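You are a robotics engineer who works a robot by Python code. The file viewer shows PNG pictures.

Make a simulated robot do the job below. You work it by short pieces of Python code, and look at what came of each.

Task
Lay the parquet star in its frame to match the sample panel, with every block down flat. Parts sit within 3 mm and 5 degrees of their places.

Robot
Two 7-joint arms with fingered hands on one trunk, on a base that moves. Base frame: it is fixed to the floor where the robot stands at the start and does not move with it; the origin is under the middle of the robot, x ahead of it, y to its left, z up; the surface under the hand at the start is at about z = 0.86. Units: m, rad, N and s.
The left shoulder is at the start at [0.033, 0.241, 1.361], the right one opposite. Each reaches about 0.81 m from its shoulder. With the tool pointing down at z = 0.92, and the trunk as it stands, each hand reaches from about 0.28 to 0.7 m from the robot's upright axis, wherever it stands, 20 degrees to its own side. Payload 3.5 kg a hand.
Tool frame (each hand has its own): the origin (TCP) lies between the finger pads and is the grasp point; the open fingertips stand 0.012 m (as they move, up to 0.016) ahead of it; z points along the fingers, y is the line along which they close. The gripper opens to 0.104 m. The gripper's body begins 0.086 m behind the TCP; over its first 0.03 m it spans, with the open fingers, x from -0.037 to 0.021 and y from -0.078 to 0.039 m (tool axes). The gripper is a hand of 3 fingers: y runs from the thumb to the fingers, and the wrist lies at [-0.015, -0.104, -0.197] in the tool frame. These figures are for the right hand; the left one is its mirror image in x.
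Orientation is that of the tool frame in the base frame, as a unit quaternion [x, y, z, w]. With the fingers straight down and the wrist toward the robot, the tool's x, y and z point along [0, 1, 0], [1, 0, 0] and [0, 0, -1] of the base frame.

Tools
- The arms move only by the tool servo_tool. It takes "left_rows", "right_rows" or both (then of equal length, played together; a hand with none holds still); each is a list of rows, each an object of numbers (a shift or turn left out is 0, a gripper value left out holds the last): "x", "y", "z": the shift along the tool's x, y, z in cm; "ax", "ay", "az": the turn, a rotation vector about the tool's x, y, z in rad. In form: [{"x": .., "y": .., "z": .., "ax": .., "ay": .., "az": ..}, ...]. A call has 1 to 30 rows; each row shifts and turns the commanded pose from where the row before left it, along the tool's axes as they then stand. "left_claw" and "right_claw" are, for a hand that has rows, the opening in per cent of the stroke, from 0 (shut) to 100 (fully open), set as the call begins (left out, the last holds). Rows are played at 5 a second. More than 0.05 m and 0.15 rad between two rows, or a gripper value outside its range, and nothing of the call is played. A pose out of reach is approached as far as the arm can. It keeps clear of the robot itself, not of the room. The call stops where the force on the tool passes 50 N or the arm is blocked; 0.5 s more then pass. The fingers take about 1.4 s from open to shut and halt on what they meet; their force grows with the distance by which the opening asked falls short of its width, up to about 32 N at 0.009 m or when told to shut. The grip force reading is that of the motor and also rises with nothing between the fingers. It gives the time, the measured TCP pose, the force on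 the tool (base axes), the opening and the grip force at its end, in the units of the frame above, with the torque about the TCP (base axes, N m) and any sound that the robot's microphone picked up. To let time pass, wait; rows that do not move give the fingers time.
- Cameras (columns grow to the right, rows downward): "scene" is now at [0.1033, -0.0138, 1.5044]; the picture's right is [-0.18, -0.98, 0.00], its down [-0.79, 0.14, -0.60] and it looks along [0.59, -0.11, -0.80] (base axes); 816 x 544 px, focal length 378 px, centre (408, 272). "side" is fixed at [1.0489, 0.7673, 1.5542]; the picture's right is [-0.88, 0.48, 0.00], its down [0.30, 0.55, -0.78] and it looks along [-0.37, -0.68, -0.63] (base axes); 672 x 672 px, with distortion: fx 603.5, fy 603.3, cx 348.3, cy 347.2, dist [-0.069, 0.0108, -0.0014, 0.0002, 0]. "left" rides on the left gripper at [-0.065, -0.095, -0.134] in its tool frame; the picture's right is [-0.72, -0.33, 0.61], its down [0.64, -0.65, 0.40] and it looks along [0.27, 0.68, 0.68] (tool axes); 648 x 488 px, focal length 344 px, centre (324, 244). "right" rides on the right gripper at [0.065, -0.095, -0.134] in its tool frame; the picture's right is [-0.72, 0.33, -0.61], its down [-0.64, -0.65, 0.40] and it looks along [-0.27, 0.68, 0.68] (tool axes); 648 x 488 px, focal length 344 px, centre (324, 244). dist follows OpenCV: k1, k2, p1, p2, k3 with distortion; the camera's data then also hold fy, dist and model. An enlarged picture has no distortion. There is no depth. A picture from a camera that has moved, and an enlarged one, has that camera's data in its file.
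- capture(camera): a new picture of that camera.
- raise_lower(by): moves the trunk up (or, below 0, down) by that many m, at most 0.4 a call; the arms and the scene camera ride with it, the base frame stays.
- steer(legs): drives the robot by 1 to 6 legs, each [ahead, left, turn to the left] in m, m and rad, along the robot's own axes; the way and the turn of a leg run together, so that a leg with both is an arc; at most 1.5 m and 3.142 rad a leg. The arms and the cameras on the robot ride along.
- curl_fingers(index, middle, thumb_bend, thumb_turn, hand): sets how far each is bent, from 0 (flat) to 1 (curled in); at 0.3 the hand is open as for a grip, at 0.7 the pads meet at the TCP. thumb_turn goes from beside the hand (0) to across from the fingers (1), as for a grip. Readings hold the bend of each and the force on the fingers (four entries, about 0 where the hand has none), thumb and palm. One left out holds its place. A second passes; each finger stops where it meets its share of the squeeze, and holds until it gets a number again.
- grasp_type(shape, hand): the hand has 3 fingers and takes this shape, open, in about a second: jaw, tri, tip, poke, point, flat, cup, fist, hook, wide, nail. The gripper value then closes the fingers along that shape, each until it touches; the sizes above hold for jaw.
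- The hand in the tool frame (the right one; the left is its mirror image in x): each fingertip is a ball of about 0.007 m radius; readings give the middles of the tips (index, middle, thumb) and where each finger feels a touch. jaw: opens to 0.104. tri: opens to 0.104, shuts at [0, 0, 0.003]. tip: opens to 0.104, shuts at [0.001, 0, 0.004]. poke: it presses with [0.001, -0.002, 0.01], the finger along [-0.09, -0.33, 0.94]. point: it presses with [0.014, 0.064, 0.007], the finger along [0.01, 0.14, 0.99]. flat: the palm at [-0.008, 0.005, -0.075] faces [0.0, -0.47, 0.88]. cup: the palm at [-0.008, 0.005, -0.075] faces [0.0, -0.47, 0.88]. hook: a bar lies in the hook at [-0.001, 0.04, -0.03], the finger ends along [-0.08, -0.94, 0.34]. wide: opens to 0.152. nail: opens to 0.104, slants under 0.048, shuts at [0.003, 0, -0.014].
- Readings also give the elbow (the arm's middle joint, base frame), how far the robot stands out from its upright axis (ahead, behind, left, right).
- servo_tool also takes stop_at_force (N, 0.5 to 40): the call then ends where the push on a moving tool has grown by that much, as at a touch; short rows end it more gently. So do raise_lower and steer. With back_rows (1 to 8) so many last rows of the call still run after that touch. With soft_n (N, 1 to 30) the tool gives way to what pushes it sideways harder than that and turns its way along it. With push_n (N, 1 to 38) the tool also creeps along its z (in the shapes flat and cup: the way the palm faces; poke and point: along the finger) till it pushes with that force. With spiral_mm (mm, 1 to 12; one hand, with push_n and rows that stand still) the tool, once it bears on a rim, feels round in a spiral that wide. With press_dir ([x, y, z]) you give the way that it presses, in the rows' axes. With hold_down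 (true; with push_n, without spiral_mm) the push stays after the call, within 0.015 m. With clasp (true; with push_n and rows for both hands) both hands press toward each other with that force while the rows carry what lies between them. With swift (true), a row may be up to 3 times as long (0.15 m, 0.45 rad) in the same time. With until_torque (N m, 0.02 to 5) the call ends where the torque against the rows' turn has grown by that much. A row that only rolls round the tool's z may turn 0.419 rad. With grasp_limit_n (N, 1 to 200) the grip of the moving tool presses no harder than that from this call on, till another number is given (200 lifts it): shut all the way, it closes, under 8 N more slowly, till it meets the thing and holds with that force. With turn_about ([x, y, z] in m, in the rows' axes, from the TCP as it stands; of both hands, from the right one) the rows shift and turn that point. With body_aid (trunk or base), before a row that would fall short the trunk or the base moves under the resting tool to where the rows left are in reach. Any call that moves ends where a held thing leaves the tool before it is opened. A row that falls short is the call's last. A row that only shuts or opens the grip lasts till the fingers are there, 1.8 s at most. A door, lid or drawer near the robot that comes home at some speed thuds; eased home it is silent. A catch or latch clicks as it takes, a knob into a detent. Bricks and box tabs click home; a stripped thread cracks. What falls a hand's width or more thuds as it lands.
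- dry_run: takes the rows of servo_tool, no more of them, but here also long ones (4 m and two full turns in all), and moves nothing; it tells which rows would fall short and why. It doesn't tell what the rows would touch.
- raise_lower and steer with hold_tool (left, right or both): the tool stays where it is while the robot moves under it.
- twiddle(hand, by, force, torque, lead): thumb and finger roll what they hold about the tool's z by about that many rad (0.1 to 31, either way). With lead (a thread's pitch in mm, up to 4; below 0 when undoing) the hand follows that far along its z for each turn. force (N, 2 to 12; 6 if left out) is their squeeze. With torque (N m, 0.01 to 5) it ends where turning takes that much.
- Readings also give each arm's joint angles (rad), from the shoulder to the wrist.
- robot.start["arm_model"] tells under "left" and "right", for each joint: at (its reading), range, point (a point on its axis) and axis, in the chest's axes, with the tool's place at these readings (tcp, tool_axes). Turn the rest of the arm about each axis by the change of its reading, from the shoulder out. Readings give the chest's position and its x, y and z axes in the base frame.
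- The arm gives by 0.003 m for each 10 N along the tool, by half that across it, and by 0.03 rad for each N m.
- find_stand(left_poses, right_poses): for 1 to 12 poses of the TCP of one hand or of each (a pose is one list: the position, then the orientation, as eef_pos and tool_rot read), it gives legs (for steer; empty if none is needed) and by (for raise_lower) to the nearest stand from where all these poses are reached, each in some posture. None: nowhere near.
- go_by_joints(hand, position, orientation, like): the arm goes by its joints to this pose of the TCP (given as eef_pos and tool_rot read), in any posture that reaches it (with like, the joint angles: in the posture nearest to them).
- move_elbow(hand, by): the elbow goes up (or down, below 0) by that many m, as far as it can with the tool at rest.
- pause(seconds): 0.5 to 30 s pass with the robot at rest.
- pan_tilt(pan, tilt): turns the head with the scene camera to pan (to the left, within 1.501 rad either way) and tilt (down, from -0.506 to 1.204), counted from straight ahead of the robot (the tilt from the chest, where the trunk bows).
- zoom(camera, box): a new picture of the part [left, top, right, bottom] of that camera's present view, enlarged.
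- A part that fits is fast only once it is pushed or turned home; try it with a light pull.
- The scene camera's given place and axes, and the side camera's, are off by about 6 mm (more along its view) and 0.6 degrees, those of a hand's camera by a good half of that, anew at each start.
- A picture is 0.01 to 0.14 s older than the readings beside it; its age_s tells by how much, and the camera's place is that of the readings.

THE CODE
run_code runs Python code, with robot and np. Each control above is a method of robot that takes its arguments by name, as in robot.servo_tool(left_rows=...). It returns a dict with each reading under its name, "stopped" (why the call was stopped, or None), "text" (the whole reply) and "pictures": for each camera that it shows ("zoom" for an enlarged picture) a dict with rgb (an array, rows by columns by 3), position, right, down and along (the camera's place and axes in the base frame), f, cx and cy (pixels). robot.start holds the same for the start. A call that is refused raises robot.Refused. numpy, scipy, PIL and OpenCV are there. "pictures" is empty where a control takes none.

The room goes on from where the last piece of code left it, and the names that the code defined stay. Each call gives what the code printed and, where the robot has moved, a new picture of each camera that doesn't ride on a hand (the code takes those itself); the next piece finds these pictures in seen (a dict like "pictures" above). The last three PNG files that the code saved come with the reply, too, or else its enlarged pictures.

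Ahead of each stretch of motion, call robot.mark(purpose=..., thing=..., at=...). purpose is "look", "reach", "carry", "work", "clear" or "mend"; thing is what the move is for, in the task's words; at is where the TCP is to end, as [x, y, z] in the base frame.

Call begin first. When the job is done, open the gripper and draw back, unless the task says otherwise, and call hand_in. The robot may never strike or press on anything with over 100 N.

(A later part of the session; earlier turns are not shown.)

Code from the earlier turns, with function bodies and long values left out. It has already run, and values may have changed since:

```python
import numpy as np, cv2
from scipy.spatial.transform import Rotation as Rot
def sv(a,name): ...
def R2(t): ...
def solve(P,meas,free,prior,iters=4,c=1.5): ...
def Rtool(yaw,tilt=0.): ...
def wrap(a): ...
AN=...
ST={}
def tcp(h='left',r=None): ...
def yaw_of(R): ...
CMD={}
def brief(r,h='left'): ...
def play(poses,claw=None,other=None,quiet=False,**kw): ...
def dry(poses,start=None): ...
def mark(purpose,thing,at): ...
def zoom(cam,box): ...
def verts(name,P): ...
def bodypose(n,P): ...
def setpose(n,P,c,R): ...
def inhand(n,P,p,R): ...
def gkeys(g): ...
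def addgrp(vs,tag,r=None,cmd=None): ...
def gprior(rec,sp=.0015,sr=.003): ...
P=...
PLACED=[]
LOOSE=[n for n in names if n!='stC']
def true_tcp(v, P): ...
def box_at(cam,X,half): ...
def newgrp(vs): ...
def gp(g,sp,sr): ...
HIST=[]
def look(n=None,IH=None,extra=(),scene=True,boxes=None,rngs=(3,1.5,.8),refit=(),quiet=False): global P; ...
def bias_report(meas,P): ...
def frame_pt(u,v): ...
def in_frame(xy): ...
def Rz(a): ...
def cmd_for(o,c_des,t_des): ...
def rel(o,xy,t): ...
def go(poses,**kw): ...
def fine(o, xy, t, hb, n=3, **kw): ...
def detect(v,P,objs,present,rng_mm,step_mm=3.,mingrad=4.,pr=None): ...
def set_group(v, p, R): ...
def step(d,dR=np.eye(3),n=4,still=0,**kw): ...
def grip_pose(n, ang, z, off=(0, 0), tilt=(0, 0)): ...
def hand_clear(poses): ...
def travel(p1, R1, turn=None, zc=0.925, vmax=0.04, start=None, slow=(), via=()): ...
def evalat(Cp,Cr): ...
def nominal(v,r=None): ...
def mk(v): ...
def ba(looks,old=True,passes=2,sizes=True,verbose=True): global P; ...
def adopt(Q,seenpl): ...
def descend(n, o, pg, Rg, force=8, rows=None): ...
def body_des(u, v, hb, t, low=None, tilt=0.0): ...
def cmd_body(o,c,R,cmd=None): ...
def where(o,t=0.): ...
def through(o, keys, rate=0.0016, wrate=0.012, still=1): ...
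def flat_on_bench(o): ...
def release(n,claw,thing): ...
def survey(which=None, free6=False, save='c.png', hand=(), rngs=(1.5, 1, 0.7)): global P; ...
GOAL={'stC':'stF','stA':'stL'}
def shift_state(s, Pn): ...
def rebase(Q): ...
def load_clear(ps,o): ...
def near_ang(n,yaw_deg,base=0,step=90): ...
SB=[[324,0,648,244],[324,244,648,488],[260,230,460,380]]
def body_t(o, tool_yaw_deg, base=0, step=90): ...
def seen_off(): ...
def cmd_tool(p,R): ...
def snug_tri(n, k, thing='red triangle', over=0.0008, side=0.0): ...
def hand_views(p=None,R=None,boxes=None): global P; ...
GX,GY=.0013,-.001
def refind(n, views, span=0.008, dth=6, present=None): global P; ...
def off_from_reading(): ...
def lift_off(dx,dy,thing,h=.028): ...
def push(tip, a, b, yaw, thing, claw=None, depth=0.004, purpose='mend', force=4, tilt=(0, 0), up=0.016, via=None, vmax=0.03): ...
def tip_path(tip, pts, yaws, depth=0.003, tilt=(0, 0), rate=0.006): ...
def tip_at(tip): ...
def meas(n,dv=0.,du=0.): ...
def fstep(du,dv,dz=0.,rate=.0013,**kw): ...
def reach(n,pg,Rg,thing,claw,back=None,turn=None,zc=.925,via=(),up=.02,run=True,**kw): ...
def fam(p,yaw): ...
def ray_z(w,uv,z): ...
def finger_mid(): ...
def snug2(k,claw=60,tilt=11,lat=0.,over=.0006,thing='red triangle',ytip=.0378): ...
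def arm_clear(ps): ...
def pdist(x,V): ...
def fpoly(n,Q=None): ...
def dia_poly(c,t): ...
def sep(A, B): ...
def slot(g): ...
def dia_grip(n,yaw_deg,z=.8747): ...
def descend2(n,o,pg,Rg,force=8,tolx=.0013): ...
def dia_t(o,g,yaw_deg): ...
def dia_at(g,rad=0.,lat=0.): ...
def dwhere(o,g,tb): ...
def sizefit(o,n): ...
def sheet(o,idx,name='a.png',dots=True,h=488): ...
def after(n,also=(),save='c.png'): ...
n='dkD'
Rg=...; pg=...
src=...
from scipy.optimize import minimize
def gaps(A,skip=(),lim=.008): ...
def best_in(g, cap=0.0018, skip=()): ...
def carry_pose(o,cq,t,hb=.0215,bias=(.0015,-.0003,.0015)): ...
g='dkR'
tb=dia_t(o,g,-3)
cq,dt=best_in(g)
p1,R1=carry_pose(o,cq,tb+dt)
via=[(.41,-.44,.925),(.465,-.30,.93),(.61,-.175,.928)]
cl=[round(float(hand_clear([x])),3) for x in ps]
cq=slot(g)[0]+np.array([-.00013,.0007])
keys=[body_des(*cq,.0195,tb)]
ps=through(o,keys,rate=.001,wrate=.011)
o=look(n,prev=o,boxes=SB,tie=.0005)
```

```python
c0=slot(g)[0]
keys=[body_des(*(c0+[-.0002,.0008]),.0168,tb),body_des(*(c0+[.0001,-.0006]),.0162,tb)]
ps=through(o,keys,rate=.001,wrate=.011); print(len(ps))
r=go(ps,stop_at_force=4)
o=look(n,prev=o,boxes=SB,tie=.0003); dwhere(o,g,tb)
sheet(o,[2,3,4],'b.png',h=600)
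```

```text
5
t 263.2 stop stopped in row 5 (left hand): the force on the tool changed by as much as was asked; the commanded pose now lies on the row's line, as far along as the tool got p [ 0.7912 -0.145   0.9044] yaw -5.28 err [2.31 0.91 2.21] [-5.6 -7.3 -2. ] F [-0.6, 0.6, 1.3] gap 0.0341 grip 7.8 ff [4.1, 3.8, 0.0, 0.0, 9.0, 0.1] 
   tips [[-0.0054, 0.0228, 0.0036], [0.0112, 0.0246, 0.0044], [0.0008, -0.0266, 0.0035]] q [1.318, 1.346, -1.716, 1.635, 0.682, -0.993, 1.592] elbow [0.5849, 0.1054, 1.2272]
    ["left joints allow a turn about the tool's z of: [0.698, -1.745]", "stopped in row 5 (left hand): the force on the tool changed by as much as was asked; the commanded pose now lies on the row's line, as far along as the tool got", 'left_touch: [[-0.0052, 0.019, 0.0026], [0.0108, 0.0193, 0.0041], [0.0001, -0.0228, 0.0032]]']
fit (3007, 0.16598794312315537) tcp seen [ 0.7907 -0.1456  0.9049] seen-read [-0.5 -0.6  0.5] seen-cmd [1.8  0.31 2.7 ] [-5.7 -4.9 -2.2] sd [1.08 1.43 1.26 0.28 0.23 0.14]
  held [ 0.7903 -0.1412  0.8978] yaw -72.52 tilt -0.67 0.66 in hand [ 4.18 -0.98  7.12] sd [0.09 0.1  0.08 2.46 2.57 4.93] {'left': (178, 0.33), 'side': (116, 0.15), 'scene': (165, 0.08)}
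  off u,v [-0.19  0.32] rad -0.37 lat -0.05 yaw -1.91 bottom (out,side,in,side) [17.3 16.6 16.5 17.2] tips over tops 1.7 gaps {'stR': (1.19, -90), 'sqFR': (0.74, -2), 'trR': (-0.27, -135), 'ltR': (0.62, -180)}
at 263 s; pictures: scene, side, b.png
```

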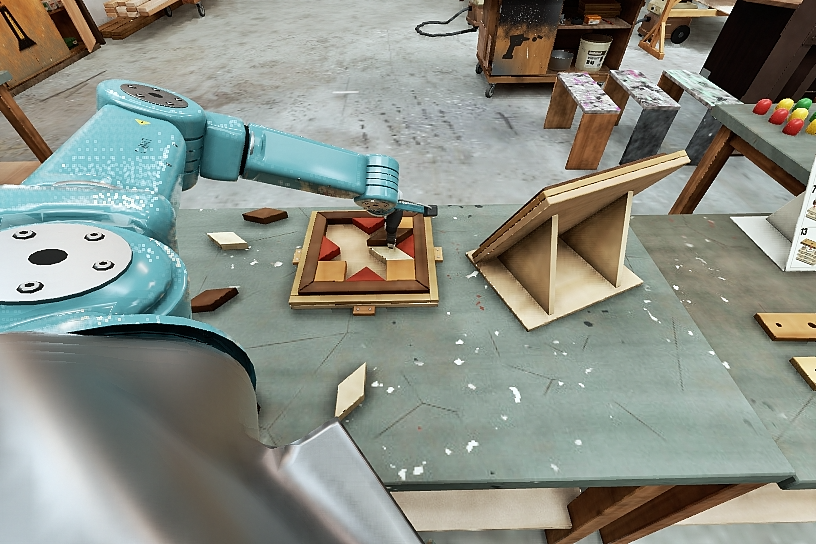

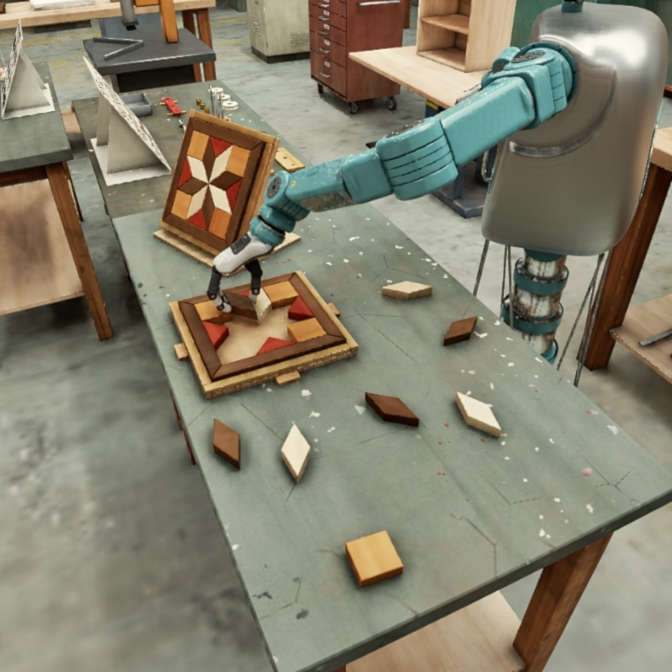

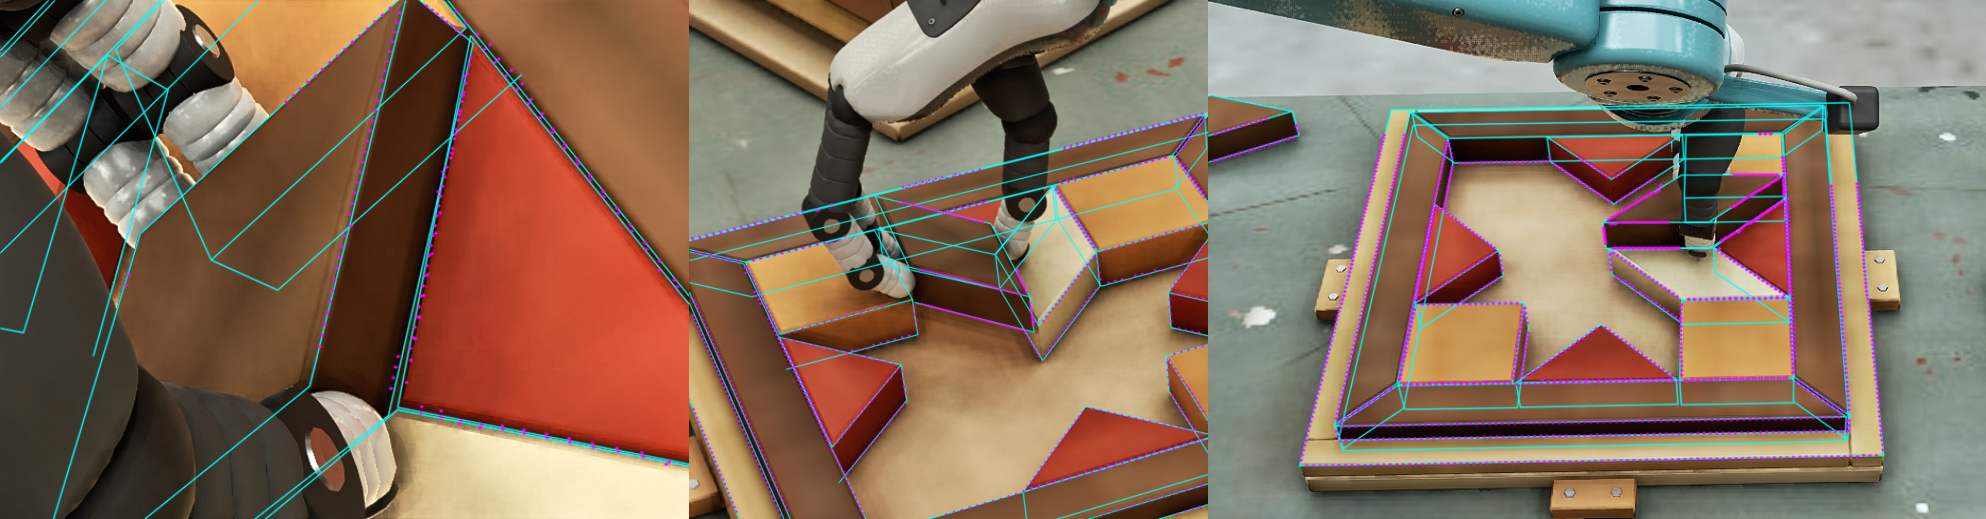

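```python
for h in HIST[-3:]:
    t=np.array(h['r']['left_fingertips']); X=h['p']+t@h['R'].T; print(np.round((X[:,2]-.890)*1000,1),'tool tilt',np.round(np.degrees(np.arcsin(h['R'][2,:2])),2))
print(P['z0']+P['hf']+P['h'])
th=o['p']+o['R']@np.array([0,-.026,.008])
z1=zoom('side',box_at('side',th,22)); z2=zoom('scene',box_at('scene',th,30)); z3=zoom('left',[300,320,420,410])
sv(np.hstack([cv2.resize(z['rgb'],(int(z['rgb'].shape[1]*500/z['rgb'].shape[0]),500)) for z in(z1,z2,z3)]),'a.png')
```

```text
[17.7 16.6 16.8] tool tilt [-0.33  0.97]
[13.1 12.6 12.4] tool tilt [1.51 0.98]
[11.8 11.3 10.7] tool tilt [1.03 1.44]
0.8898807593694317
at 263 s; pictures: a.png
```

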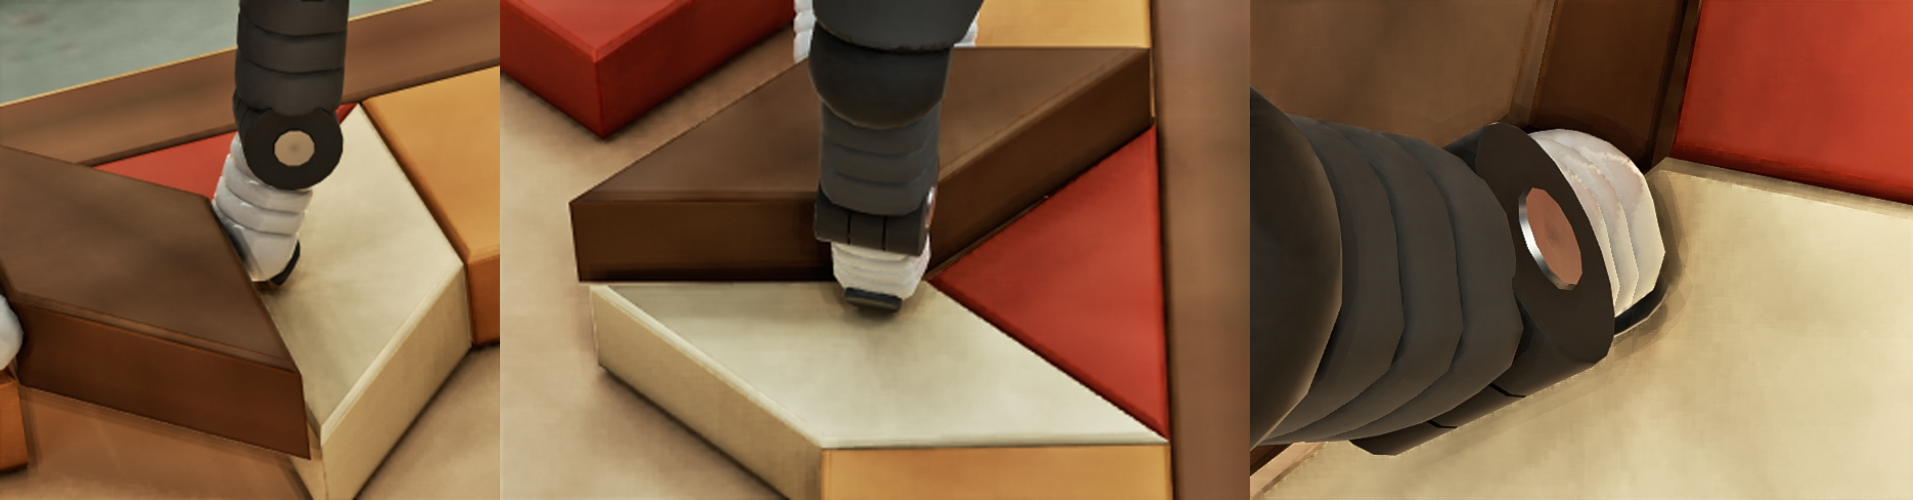

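```python
src='''
def turn_about(pt,w,n=2,d=(0,0,0),**kw):
    # turn the commanded pose by the base-axes rotation vector w about the tool point pt
    p0,R0=CMD['left']; X=p0+R0@np.array(pt); ps=[]
    for i in range(1,n+1):
        dR=Rot.from_rotvec(np.array(w)*i/n).as_matrix(); ps.append((X+dR@(p0-X)+np.array(d)*i/n,dR@R0))
    return go(ps+[ps[-1]],**kw)
def lows(o):
    t=np.array(o['r']['left_fingertips']); t[:,2]=[.004,.004,.003]; X=o['p']+t@o['R'].T
    return np.round((X[:,2]-P['z0']-P['hf']-P['h']-[.0095,.0095,.011])*1000,1)
'''
open('lib33.py','w').write(src); exec(src)
s_=open('lib29.py').read().replace("'tips over tops %.1f'%((o['p'][2]-.0133-P['z0']-P['hf']-P['h'])*1000)","'nails over tops',lows(o)"); exec(s_); open('lib34.py','w').write(s_)
R0=CMD['left'][1]
r=turn_about([0,.018,.016],R0[:,0]*np.radians(1.6),n=2,d=(0,0,0),stop_at_force=5)
o=look(n,prev=o,boxes=SB,tie=.001); dwhere(o,g,tb)
sheet(o,[2,3,4],'b.png',h=600)
```

```text
t 263.9 stop None p [ 0.7924 -0.1463  0.9042] yaw -5.27 err [ 3.07 -0.34  1.51] [ -8.5 -11.   -2.3] F [-0.4, 0.5, -0.8] gap 0.0346 grip 8.3 ff [4.2, 3.6, 0.0, 0.0, 7.8, 0.1] 
   tips [[-0.0054, 0.0228, 0.0036], [0.0106, 0.0235, 0.004], [-0.0016, -0.0257, 0.0028]] q [1.323, 1.342, -1.712, 1.613, 0.726, -0.986, 1.553] elbow [0.5863, 0.1043, 1.2273]
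    ["left joints allow a turn about the tool's z of: [0.698, -1.745]", 'left_touch: [[-0.006, 0.019, 0.0029], [0.0115, 0.0182, 0.0041], [-0.0008, -0.0209, 0.0032]]']
fit (3043, 0.17178658809979) tcp seen [ 0.792  -0.1455  0.9049] seen-read [-0.4  0.8  0.7] seen-cmd [2.69 0.46 2.17] [-6.8 -7.2 -2.7] sd [1.17 1.48 1.31 0.29 0.25 0.15]
  held [ 0.7911 -0.1419  0.8977] yaw -70.91 tilt -0.31 2.81 in hand [ 3.41 -1.29  7.26] sd [0.11 0.11 0.09 2.76 2.88 5.86] {'left': (164, 0.45), 'side': (117, 0.27), 'scene': (159, 0.13)}
  off u,v [ 0.28 -0.22] rad 0.31 lat 0.18 yaw -0.29 bottom (out,side,in,side) [16.2 15.8 17.3 17.8] nails over tops [1.4 1.7 1. ] gaps {'stR': (1.18, -90), 'sqFR': (0.5, 0), 'trR': (0.99, -135), 'ltR': (1.33, -180)}
at 264 s; pictures: scene, side, b.png
```

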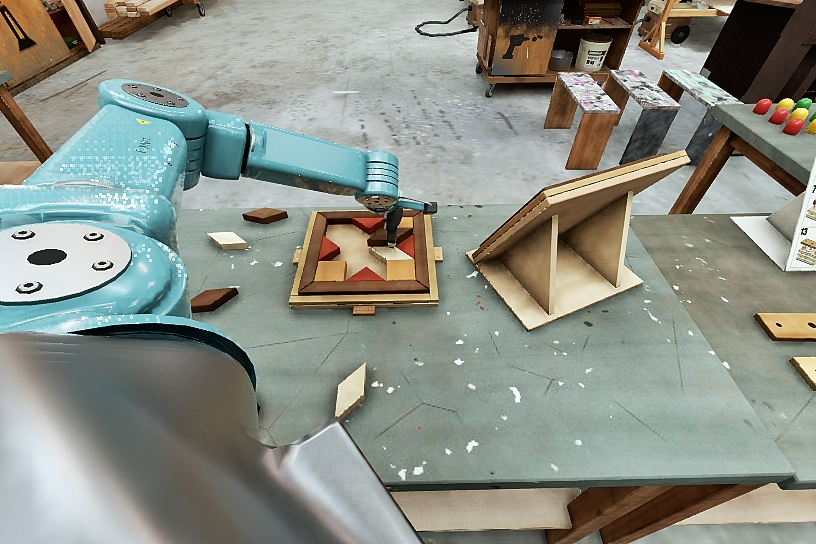

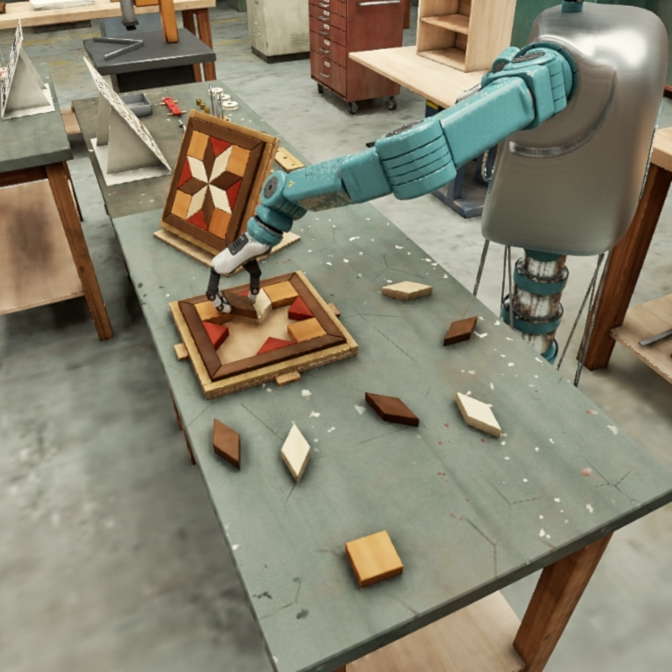

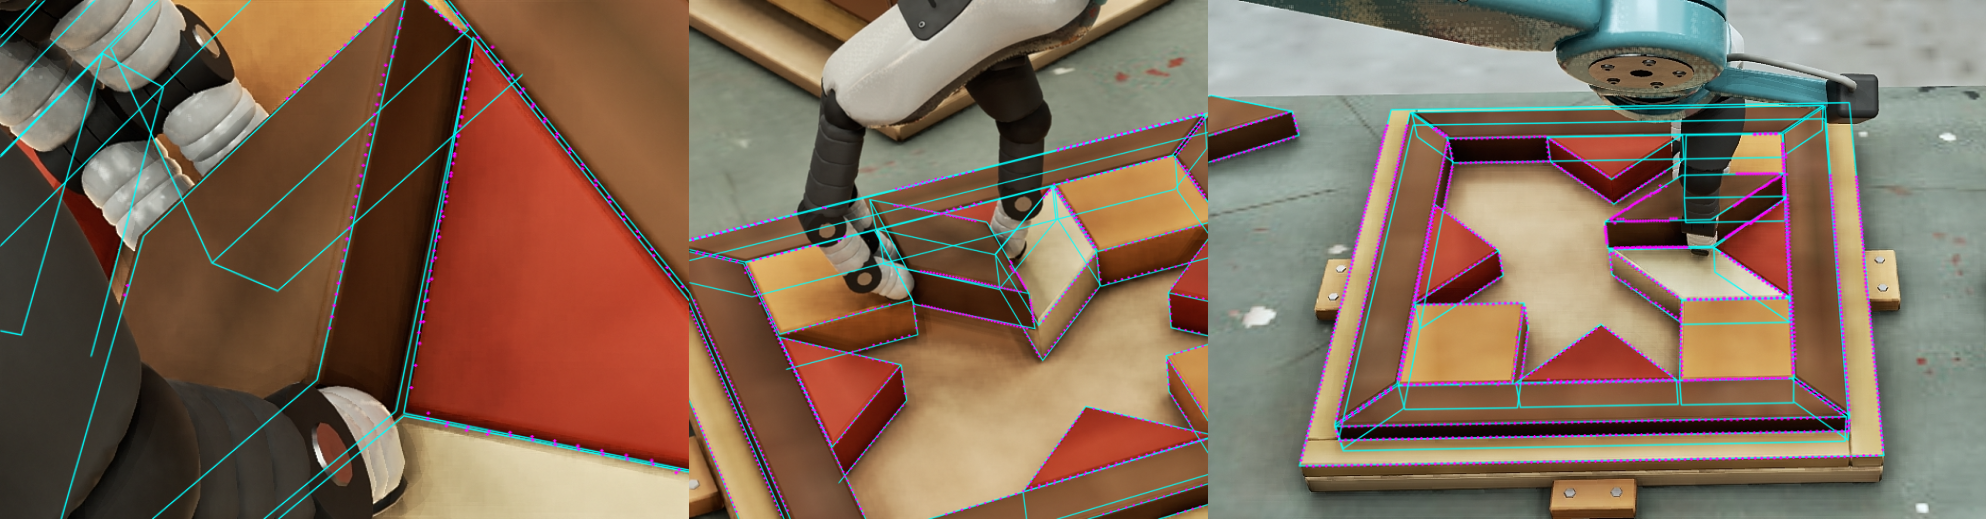

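```python
release(n,47,'dark diamond')
s=after(n,['trC','sqB','ltD'])
```

```text
released: gap 0.0481 ff [0.0, 0.0, 0.1, 0.0, 0.1, 0.1] []
refound dkD 197 [ 19.17 -47.43] -67.59
survey (6052, 0.14036944422278846)
   dkD dkR off [-0.85  0.51] yaw -0.28 sd [0.07 0.13]
   trC trR off [-0.98 -0.61] yaw 0.04 sd [0.13 0.08]
   sqB sqFR off [ 0.3  -0.65] yaw 0.22 sd [0.11 0.11]
   ltD ltR off [-0.48 -1.09] yaw -0.00 sd [0.07 0.11]
gaps {'stR': (1.91, -90), 'sqFR': (1.48, 0), 'trR': (1.18, -135), 'ltR': (0.09, 180)}
at 265 s; pictures: scene, side, c.png
```

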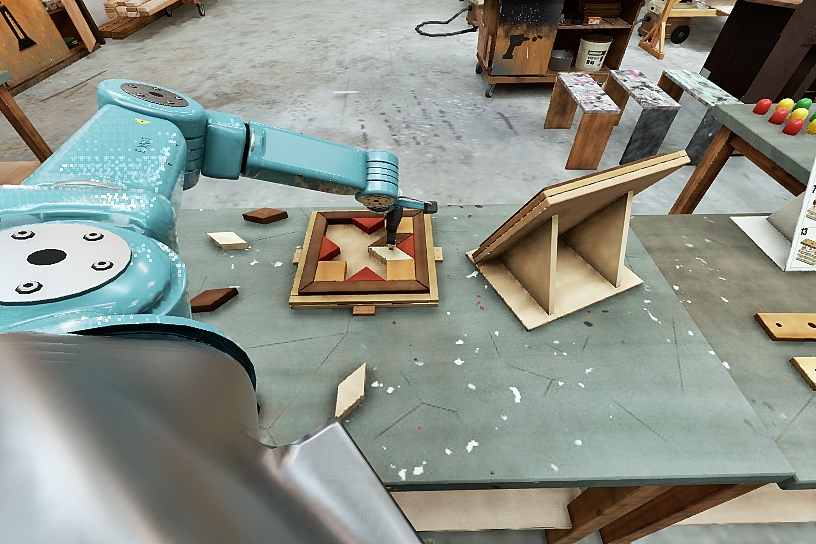

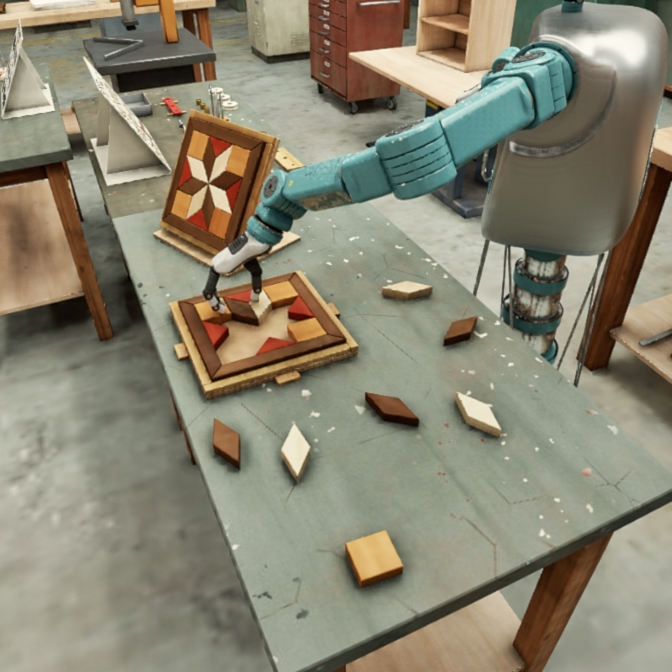

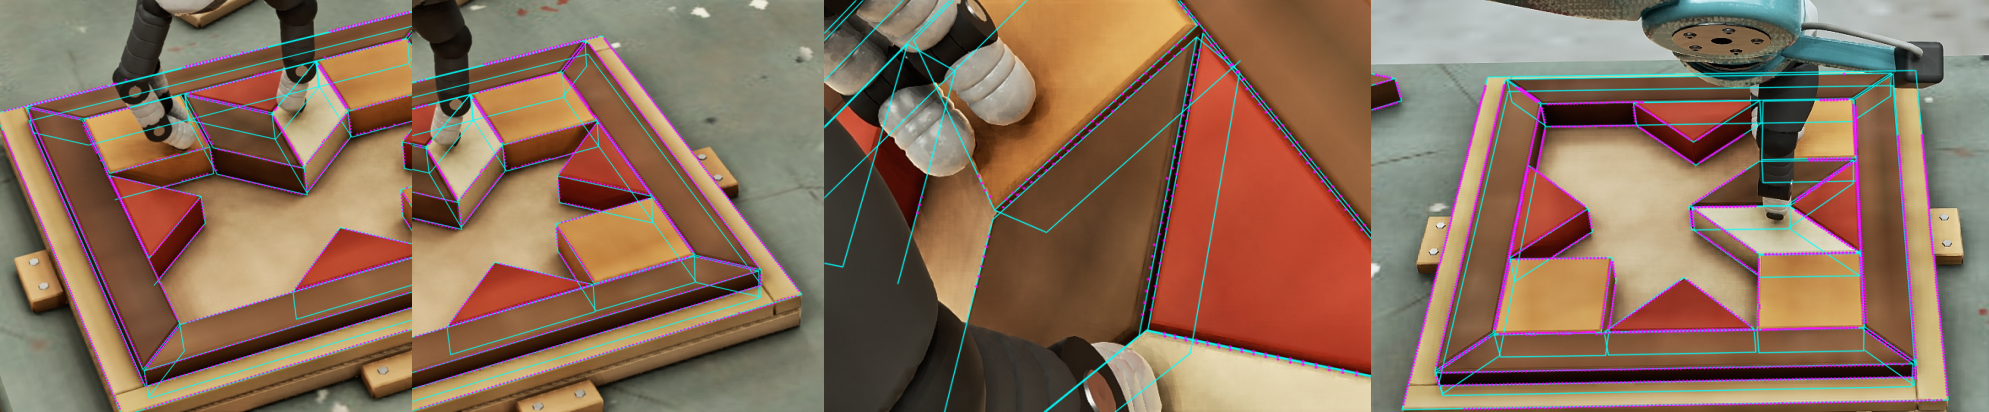

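```python
src='''
DT=np.radians(.3)
def dia_grip(n,yaw_deg,z=.8745):
    a=min(AN['dk'],key=lambda a:abs(wrap(P[n+'.t']+np.radians(a-yaw_deg)))); R=Rtool(P[n+'.t']+np.radians(a))@Rot.from_rotvec([DT,0,0]).as_matrix()
    gx=.0052 if abs(a%180-67.5)<1 else -.0018
    return np.array([P[n+'.x'],P[n+'.y'],z])-R@np.array([gx,GY,.0035]),R
def check_loose(n):
    global P
    v=mk(zoom('side',box_at('side',bodypose(n,P)[0],57))); pres=['fr']+PLACED+LOOSE; Q=P
    for rng in(3,1.5,.8):
        m=detect(v,Q,[n],pres,rng,step_mm=2); Q,sd,st=solve(Q,m,[n+k for k in('.x','.y','.t')],{},iters=3,c=max(1.5,rng*1.5))
    d=np.array([Q[n+k]-P[n+k] for k in('.x','.y','.t')]); print(n,'side check',st,np.round(d*[1000,1000,57.3],2)); return np.abs(d[:2]).max()<.0015
def reach2(n,pg,Rg,thing,claw,run=True,back=None,bias=(.0015,-.0003,.002),**kw):
    pre=[]; st=CMD['left']; pc=pg-np.array(bias); Rc=Rot.from_rotvec([.004,.003,-.002]).as_matrix()@Rg
    if back is not None:
        d=np.r_[R2(P['fr.t'])@np.array(back,float),0]; pre=[(st[0]+d*.8+[0,0,.001],st[1]),(st[0]+d*1.1+[0,0,.008],st[1])]; st=pre[-1]
    ps=pre+travel(pc+[0,0,.021],Rc,start=st,**kw)[:-3]+[(pc+[0,0,z],Rc) for z in(.020,.0135,.008,.005,.004)]
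    print('rows',len(ps),'panel',round(hand_clear(ps),3),'yaws',[int(np.degrees(yaw_of(R))) for p,R in ps])
    if not run: print(dry(ps),arm_clear(ps)); return ps
    if not check_loose(n): print('piece is not where it was'); return None
    mark('reach',thing,pg); r=go(ps,claw=claw)
    if r is None or r['stopped'] or max(r['left_finger forces'])>1.5: return None
    o=look(None,boxes=SB+[[140,320,364,488]],refit=[n]); return o
def grip2(n,o,pg,Rg,force=8):
    p0,R0=CMD['left']; d=pg-o['p']; w=Rot.from_matrix(Rg@o['R'].T).as_rotvec(); print('last step',np.round(d*1000,1),np.round(w*1000,1))
    if np.abs(d[:2]).max()>.005: print('too far off'); return None
    r=go([(p0+d*s,Rot.from_rotvec(w*s).as_matrix()@R0) for s in(.4,.8,1)],quiet=True)
    if r is None or r['stopped'] or max(r['left_finger forces'])>1.5: brief(r); return None
    o2=look(None,scene=False,boxes=SB,quiet=True); e=Rg.T@(o2['p']-pg); print('at grip pose, off in tool axes',np.round(e*1000,1),'by reading',np.round(Rg.T@(tcp()[0]-pg)*1000,1))
    if abs(e[0])>.0022 or not -.0016<e[2]<.0014:
        r=step(-(Rg@e)*(1.3 if e[2]>0 else .9),n=2,quiet=True); print('after a correction',np.round(Rg.T@(tcp()[0]-pg)*1000,1))
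    r=play([CMD['left']],claw=0,grasp_limit_n=force,quiet=True)
    if r['left_grasp_force']<force*.65: r=play([CMD['left']]*2,quiet=True)
    brief(r); return r
def held(n,g):
    LOOSE.remove(n); GOAL[n]=g
    o=look(n,scene=False,boxes=SB,rngs=(4,3,1.5,.8),tie=None)
    V=verts(n,P); print('corners over bench',np.round((V[4:,2]-P['z0'])*1000,1),np.round(Rot.from_matrix(o['IH'][1]).as_euler('xyz',degrees=True),1))
    sheet(o,[1,2,3],'a.png'); return o
'''
open('lib35.py','w').write(src); exec(src)
n='dkC'; pg,Rg=dia_grip(n,-96); print(pg,np.degrees(yaw_of(Rg)))
ps=reach2(n,pg,Rg,'dark diamond',56,run=False,via=[(.62,-.03,.93)])
fam(pg,-96); check_loose(n)
```

```text
[0.44422905 0.09136988 0.87799472] -96.42991139279468
rows 20 panel 0.081 yaws [-5, -7, -13, -20, -27, -35, -42, -49, -56, -63, -71, -78, -85, -92, -96, -96, -96, -96, -96, -96]
every row is in reach
left fingertips at the last pose, as now bent (base frame): [[0.436, 0.063, 0.874], [0.453, 0.06, 0.874], [0.449, 0.126, 0.875]] [(84, 4.2), (105, 3.8), (143, 3.0), (173, 2.3), (199, 1.9), (223, 1.5), (246, 1.3), (268, 1.1), (290, 1.0), (313, 1.0), (337, 0.9), (363, 0.9), (392, 0.9), (422, 0.9), (435, 1.1), (435, 1.2), (435, 1.3), (435, 1.4), (435, 1.4), (435, 1.4)]
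[0.444 0.091 0.878] -96 D 0.311
   q [-0.51 -0.1   1.34  2.22  1.28 -1.97 -1.54] jm 0.04 tor 0.033 ben 0.107 pan 0.435 E [0.203 0.146 1.007]
   q [-0.65 -0.06  1.24  2.22  1.36 -1.81 -1.5 ] jm 0.20 tor 0.040 ben 0.120 pan 0.435 E [0.194 0.18  1.032]
   q [-0.79 -0.01  1.14  2.22  1.43 -1.65 -1.47] jm 0.30 tor 0.048 ben 0.134 pan 0.435 E [0.191 0.212 1.06 ]
   q [-0.93  0.06  1.06  2.22  1.5  -1.49 -1.45] jm 0.22 tor 0.058 ben 0.140 pan 0.435 E [0.195 0.241 1.092]
   q [-1.06  0.14  0.98  2.22  1.57 -1.33 -1.45] jm 0.09 tor 0.070 ben 0.140 pan 0.435 E [0.205 0.266 1.125]
   q [ 1.53  2.56 -2.36  2.22  1.99 -0.62 -1.62] jm 0.00 tor 0.128 ben 0.140 pan 0.435 E [0.312 0.315 1.271]
   q [ 1.4   2.45 -2.38  2.22  2.18 -0.48 -1.77] jm 0.11 tor 0.139 ben 0.140 pan 0.435 E [0.346 0.31  1.297]
   q [ 1.26  2.34 -2.37  2.22  2.5  -0.36 -2.04] jm 0.20 tor 0.150 ben 0.140 pan 0.435 E [0.381 0.299 1.319]
dkC side check (131, 0.08421000638156284) [ 0.02 -0.19  0.14]
at 265 s; pictures: scene, side, 1077_zoom.png
```

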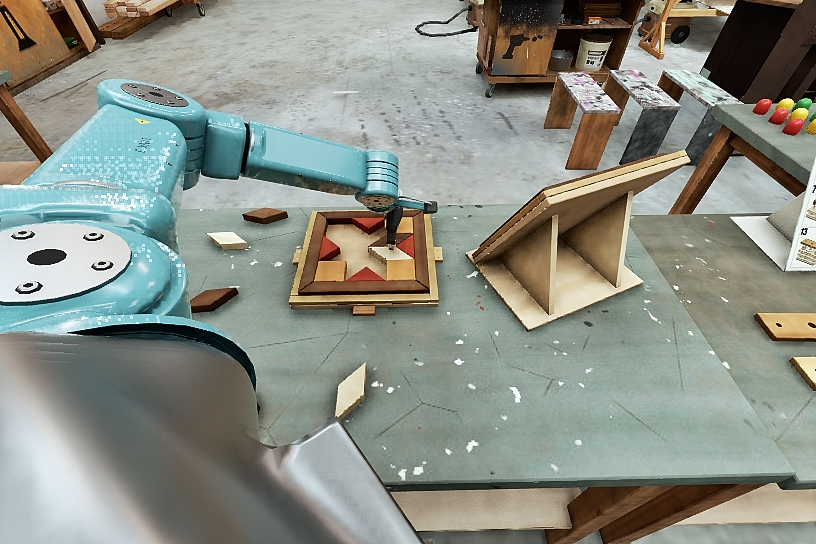

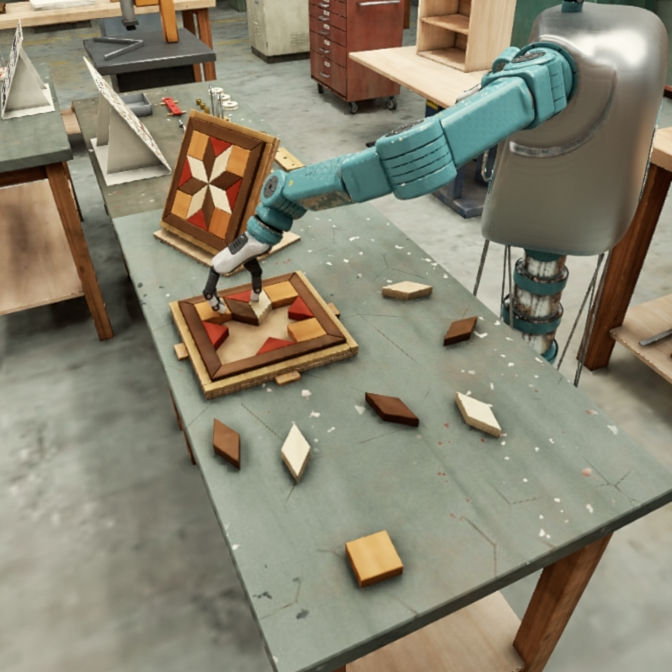

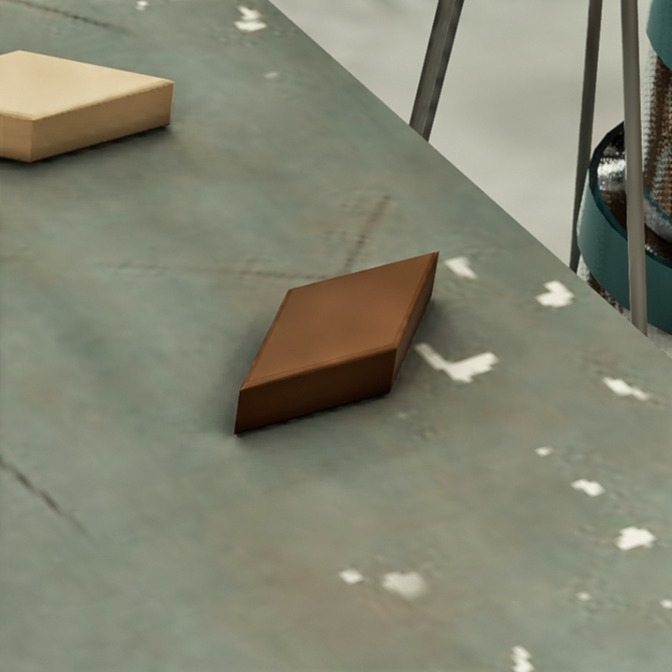

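```python
o=reach2(n,pg,Rg,'dark diamond',57,via=[(.62,-.02,.93)],r1=.025)
if o:
    pg,Rg=dia_grip(n,-96); r=grip2(n,o,pg,Rg)
    if r: o=held(n,'dkN')
```

```text
rows 20 panel 0.081 yaws [-5, -7, -14, -21, -28, -36, -43, -51, -58, -65, -73, -80, -88, -94, -96, -96, -96, -96, -96, -96]
dkC side check (131, 0.08409809582764116) [ 0.02 -0.19  0.14]
t 269.6 stop None p [0.4469 0.0937 0.8782] yaw -96.65 err [ 4.17  2.03 -1.79] [-5.4 -6.6 -1.9] F [-0.5, -0.6, -0.2] gap 0.0576 grip 0.1 ff [0.0, 0.1, 0.0, 0.1, 0.0, 0.0] 
   tips [[-0.006, 0.0365, 0.0035], [0.0117, 0.0365, 0.0042], [-0.0007, -0.0372, 0.0026]] q [1.004, 2.173, -2.302, 2.208, 0.152, 0.298, 0.365] elbow [0.4368, 0.2727, 1.3424]
    ["left joints allow a turn about the tool's z of: [2.967, -0.524]"]
fit (2071, 0.1397246420660167) tcp seen [0.446  0.0941 0.8786] seen-read [-0.9  0.4  0.4] seen-cmd [ 3.28  2.44 -1.41] [-5.6 -6.6 -1.9] sd [1.96 1.94 1.93 0.45 0.46 0.91]
last step [-2.  -3.  -0.6] [1.6 3.6 2.4]
at grip pose, off in tool axes [-0.6  1.4 -0.2] by reading [0.5 1.9 0.6]
t 272.1 stop None p [0.4443 0.0894 0.8774] yaw -96.65 err [ 3.56  0.7  -2.01] [ -7.  -10.2  -4.3] F [0.5, 0.5, 0.6] gap 0.0341 grip 8.2 ff [4.1, 3.0, 0.0, 0.1, 7.2, 0.0] 
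   tips [[-0.0057, 0.0236, 0.0035], [0.0108, 0.0237, 0.0039], [-0.0001, -0.0255, 0.0029]] q [1.011, 2.173, -2.307, 2.222, 0.152, 0.281, 0.361] elbow [0.437, 0.2753, 1.3414]
    ["left joints allow a turn about the tool's z of: [2.967, -0.524]", 'left_touch: [[-0.0064, 0.0193, 0.0047], [0.0112, 0.0187, 0.0041], [0.0003, -0.0196, 0.0026]]']
fit (329, 0.20784024313983143) tcp seen [0.4422 0.0906 0.8783] seen-read [-2.1  1.2  0.9] seen-cmd [ 1.5   1.93 -1.1 ] [-6.6 -9.9 -4.7] sd [1.98 1.96 1.95 1.07 1.23 1.7 ]
  held [0.4479 0.0873 0.8655] yaw -162.34 tilt 3.94 -0.14 in hand [ 5.96  2.76 12.79] sd [1.37 1.64 1.7  7.18 8.11 7.78] {'left': (177, 0.11), 'side': (91, 0.31), 'scene': (1, 0.0)}
corners over bench [-4.5 -4.7 -2.2 -2. ] [176.5  -1.  155.7]
at 272 s; pictures: scene, side, a.png
```

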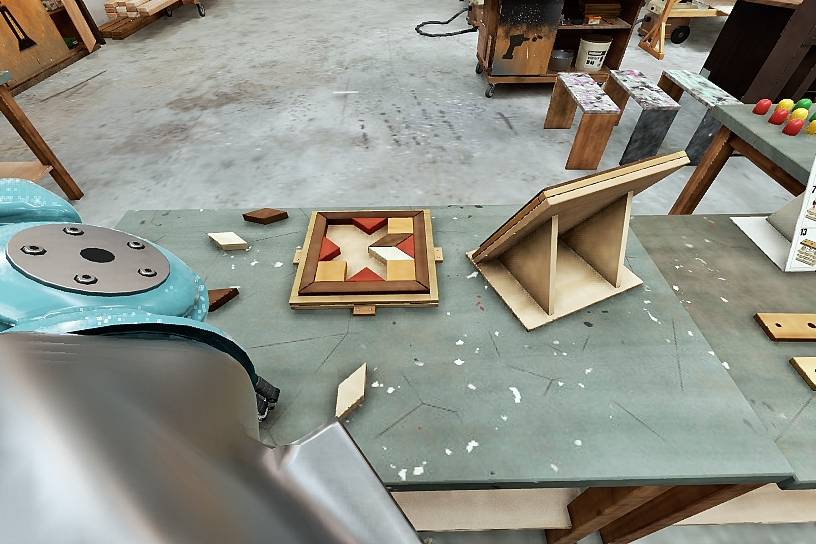

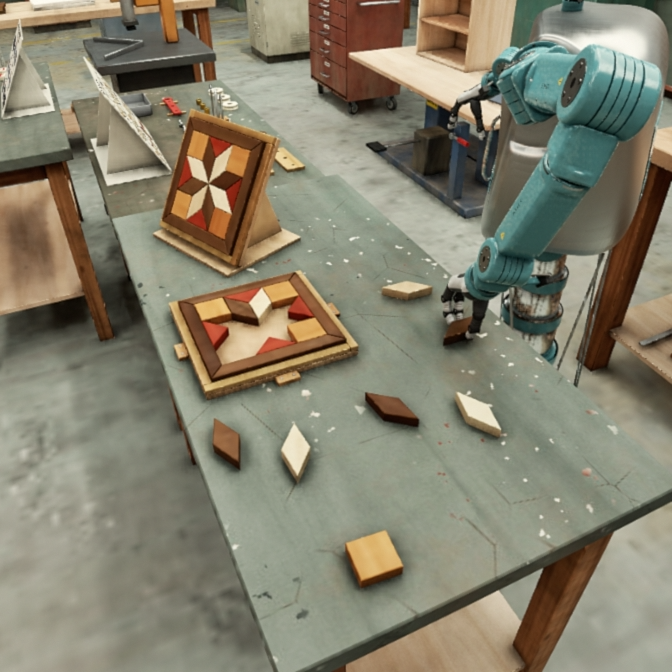

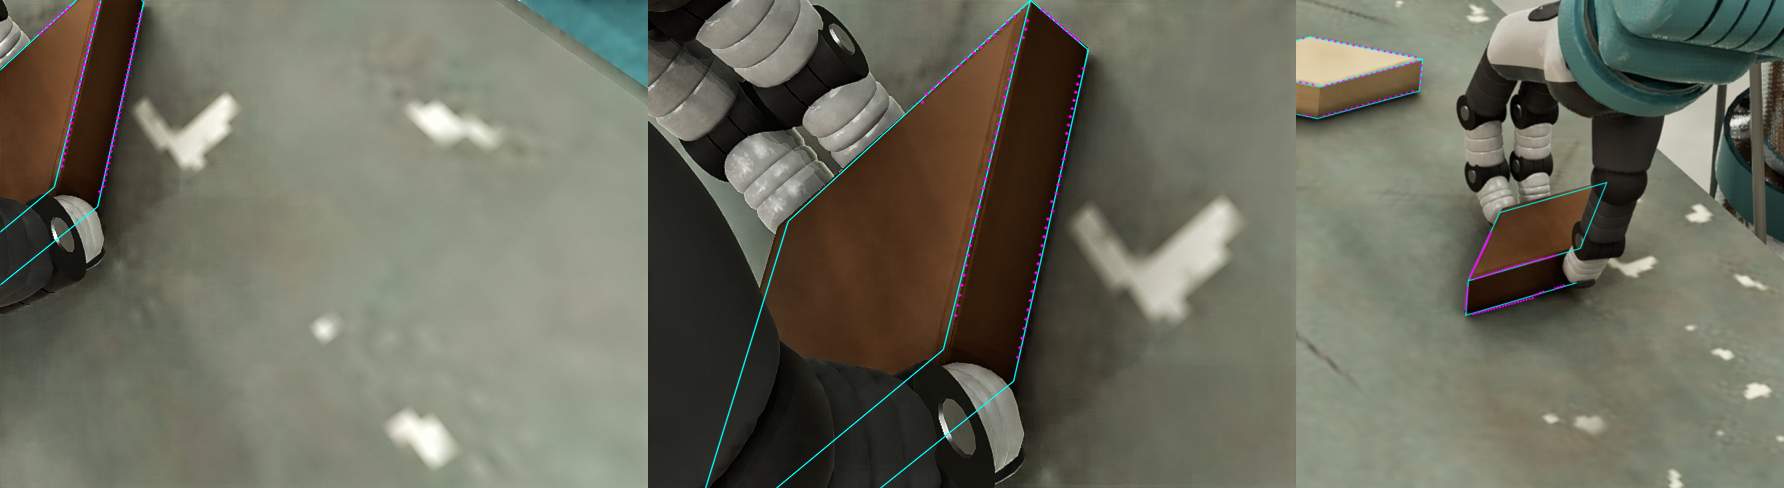

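```python
src='''
def held(n,g):
    # the block still lies on the bench: fit it flat, with the hand tied to its reading
    global P
    if n in LOOSE: LOOSE.remove(n)
    GOAL[n]=g; P[n+'.dz']=P[n+'.a']=P[n+'.b']=0.
    hv=[mk(zoom('left',b)) for b in SB]; gr=newgrp(hv); vs=hv+[mk(zoom('side',box_at('side',bodypose(n,P)[0],57)))]; pres=['fr']+PLACED+LOOSE+[n]
    for rng in(4,2.5,1.5,.8):
        m=[x for v in vs for x in detect(v,P,pres,pres,rng,step_mm=1.5)]
        P,sd,st=solve(P,m,gkeys(gr)+[n+k for k in('.x','.y','.t')],gp(gr,.0008,.002),iters=3,c=max(1.5,rng*1.5))
    pp,RR=true_tcp(hv[0],P); o=dict(views=vs,m=m,p=pp,R=RR,n=n,pres=pres,r=ST['r'],cmd=CMD['left'],IH=inhand(n,P,pp,RR)); o['c'],o['Rb']=bodypose(n,P)
    print('held',st,'in hand',np.round(o['IH'][0]*1000,1),np.round(Rot.from_matrix(o['IH'][1]).as_euler('xyz',degrees=True),1),'seen-read',np.round((pp-tcp()[0])*1000,1))
    sheet(o,[1,2,3],'a.png'); return o
'''
open('lib36.py','w').write(src); exec(src)
P[n+'.x'],P[n+'.y'],P[n+'.t']=[HIST[-2]['state'][n+k] for k in('.x','.y','.t')]
o=held(n,'dkN')
g='dkN'; tb=dia_t(o,g,-93); cq,dt=best_in(g)
p1,R1=carry_pose(o,cq,tb+dt,bias=(.002,0,.001)); print(p1,np.degrees(yaw_of(R1)))
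ps=travel(p1,R1,zc=.922); print(len(ps),arm_clear(ps),dry(ps))
```

```text
held (384, 0.23174781243806805) in hand [ 5.7 -0.5  8.4] [-179.9    0.2  157.1] seen-read [-1.7 -0.2 -0.1]
best in dkN [1.86 1.88] yaw 1.33 {'sqNR': (2.17, -90), 'trN': (0.62, 136), 'ltR': (0.75, -45), 'dkR': (1.02, -44)}
[ 0.71860015 -0.1085337   0.90981587] -92.26566042266194
14 [(433, 1.2), (430, 0.9), (400, 1.0), (368, 1.3), (336, 1.6), (305, 2.0), (273, 2.5), (242, 3.0), (211, 3.6), (180, 4.1), (160, 4.5), 'x', (155, 4.8), (155, 4.8)] every row is in reach
left fingertips at the last pose, as now bent (base frame): [[0.714, -0.131, 0.907], [0.731, -0.132, 0.907], [0.722, -0.081, 0.908]]
at 272 s; pictures: scene, side, a.png
```

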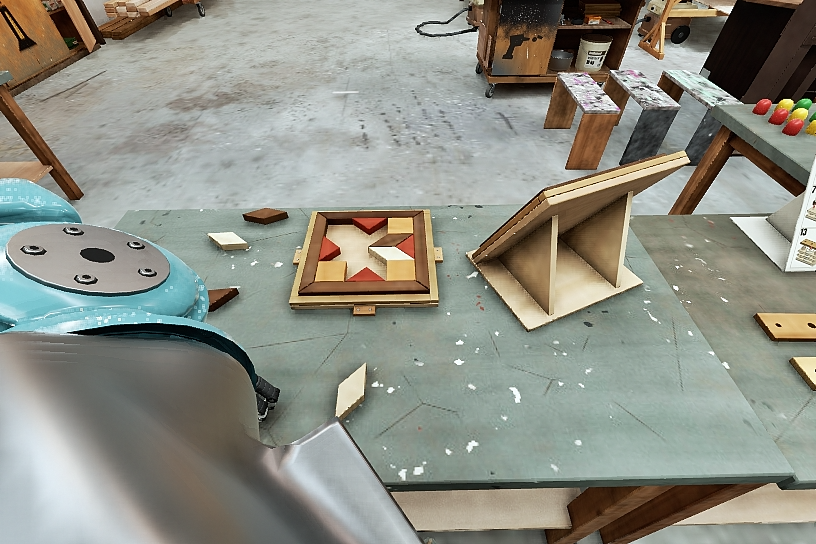

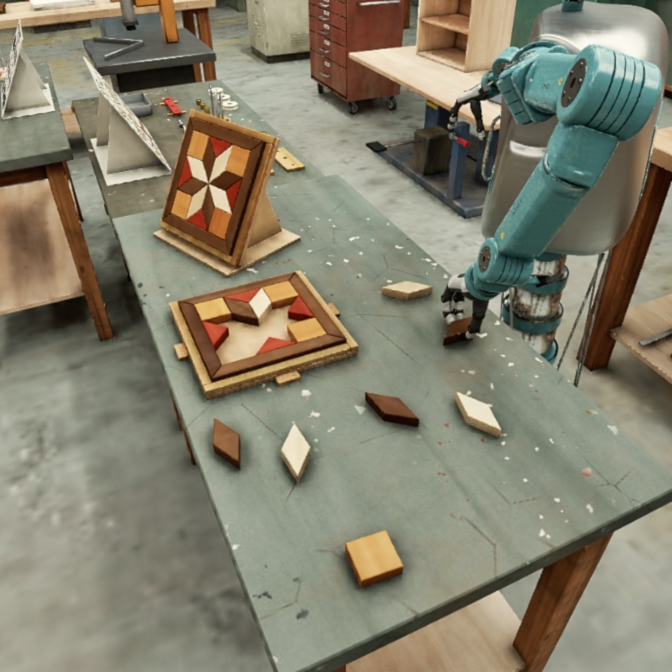

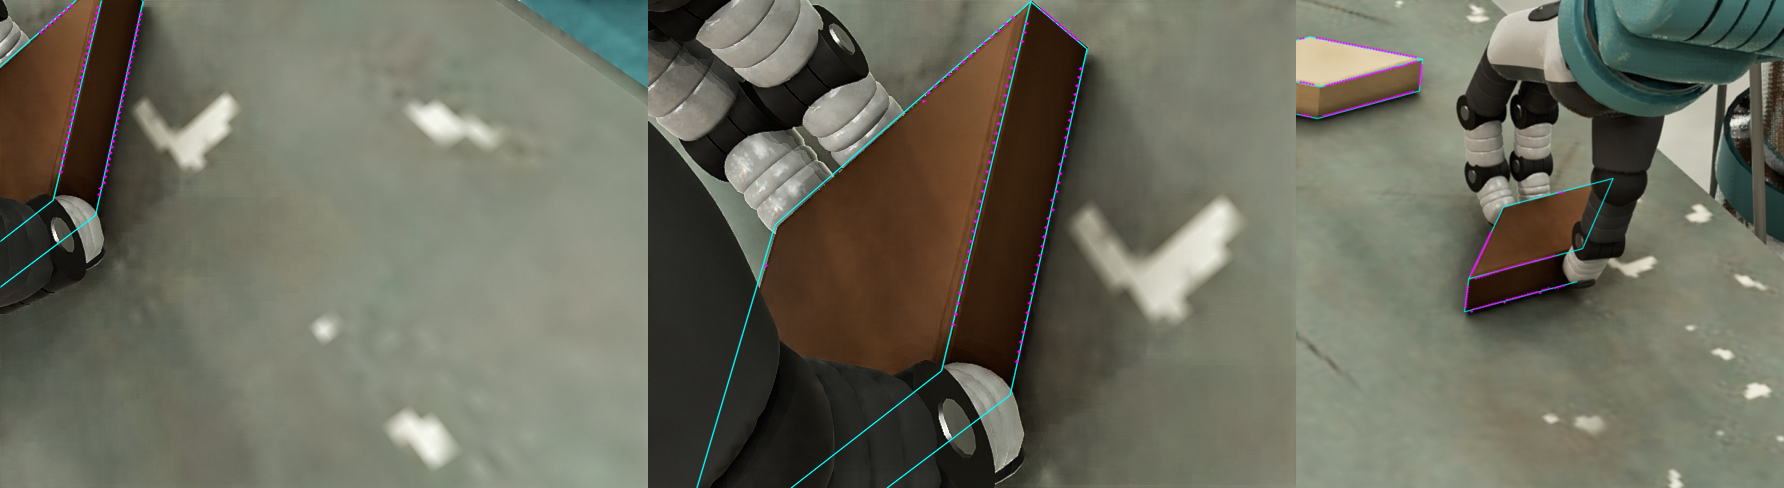

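```python
s_=open('lib32.py').read().replace("+.002*(x[:2]@x[:2])+.01*x[2]**2","+.01*(x[:2]@x[:2])+.3*x[2]**2"); exec(s_); open('lib37.py','w').write(s_)
cq,dt=best_in(g)
p1,R1=carry_pose(o,cq,tb+dt,bias=(.002,0,.001))
ps=travel(p1,R1,zc=.922)
mark('carry','dark diamond',p1+[0,0,-.006])
r=go(ps)
o=look(n,IH=o['IH'],boxes=SB,rngs=(3,1.5,.8),tie=.0007,refit=['trD','ltD','sqD']); dwhere(o,g,tb)
cq,dt=best_in(g)
sheet(o,[2,3,4],'a.png',h=600)
```

```text
best in dkN [-0.4 -0.3] yaw 0.15 {'stN': (0.87, -180), 'sqNR': (0.96, -90), 'trN': (0.66, 135), 'ltR': (0.97, -45), 'dkR': (0.67, 0)}
t 275.2 stop None p [ 0.7178 -0.1081  0.9119] yaw -93.67 err [1.58 2.37 2.08] [-11.5  -3.8  -4. ] F [-0.2, 0.2, -0.2] gap 0.0331 grip 8.2 ff [4.4, 3.0, 0.1, 0.0, 7.4, 0.1] 
   tips [[-0.0057, 0.0236, 0.0035], [0.0108, 0.0237, 0.0039], [-0.0001, -0.0255, 0.0029]] q [-0.628, 1.792, -0.072, 1.485, -0.274, 0.55, 1.541] elbow [0.5781, 0.1318, 1.2954]
    ["left joints allow a turn about the tool's z of: [0.698, -3.316]", 'left_touch: [[-0.0061, 0.0183, 0.0034], [0.011, 0.0178, 0.004], [0.0, -0.0197, 0.0037]]']
fit (3046, 0.15151075067960165) tcp seen [ 0.7181 -0.109   0.9111] seen-read [ 0.3 -0.9 -0.8] seen-cmd [1.87 1.43 1.24] [-10.   -3.7  -3.8] sd [1.18 1.45 1.3  0.29 0.26 0.22]
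  held [ 0.7234 -0.1083  0.9024] yaw -160.00 tilt 2.15 0.61 in hand [ 5.19 -1.11  8.71] sd [0.1  0.13 0.15 3.21 5.62 4.06] {'left': (172, 0.23), 'side': (132, 0.15), 'scene': (133, 0.15)}
  off u,v [-1.21  2.03] rad 0.34 lat -2.34 yaw 0.62 bottom (out,side,in,side) [21.3 20.7 21.6 22.3] nails over tops [7.7 7.8 7.1] gaps {'stN': (0.23, -180), 'sqNR': (3.15, -89), 'trN': (-2.66, 136), 'ltR': (3.12, -45), 'dkR': (2.77, -44)}
best in dkN [-0.04 -0.68] yaw 0.25 {'stN': (1.26, -180), 'sqNR': (0.38, -90), 'trN': (0.1, 135), 'ltR': (0.42, -45), 'dkR': (0.35, 0)}
at 275 s; pictures: scene, side, a.png
```

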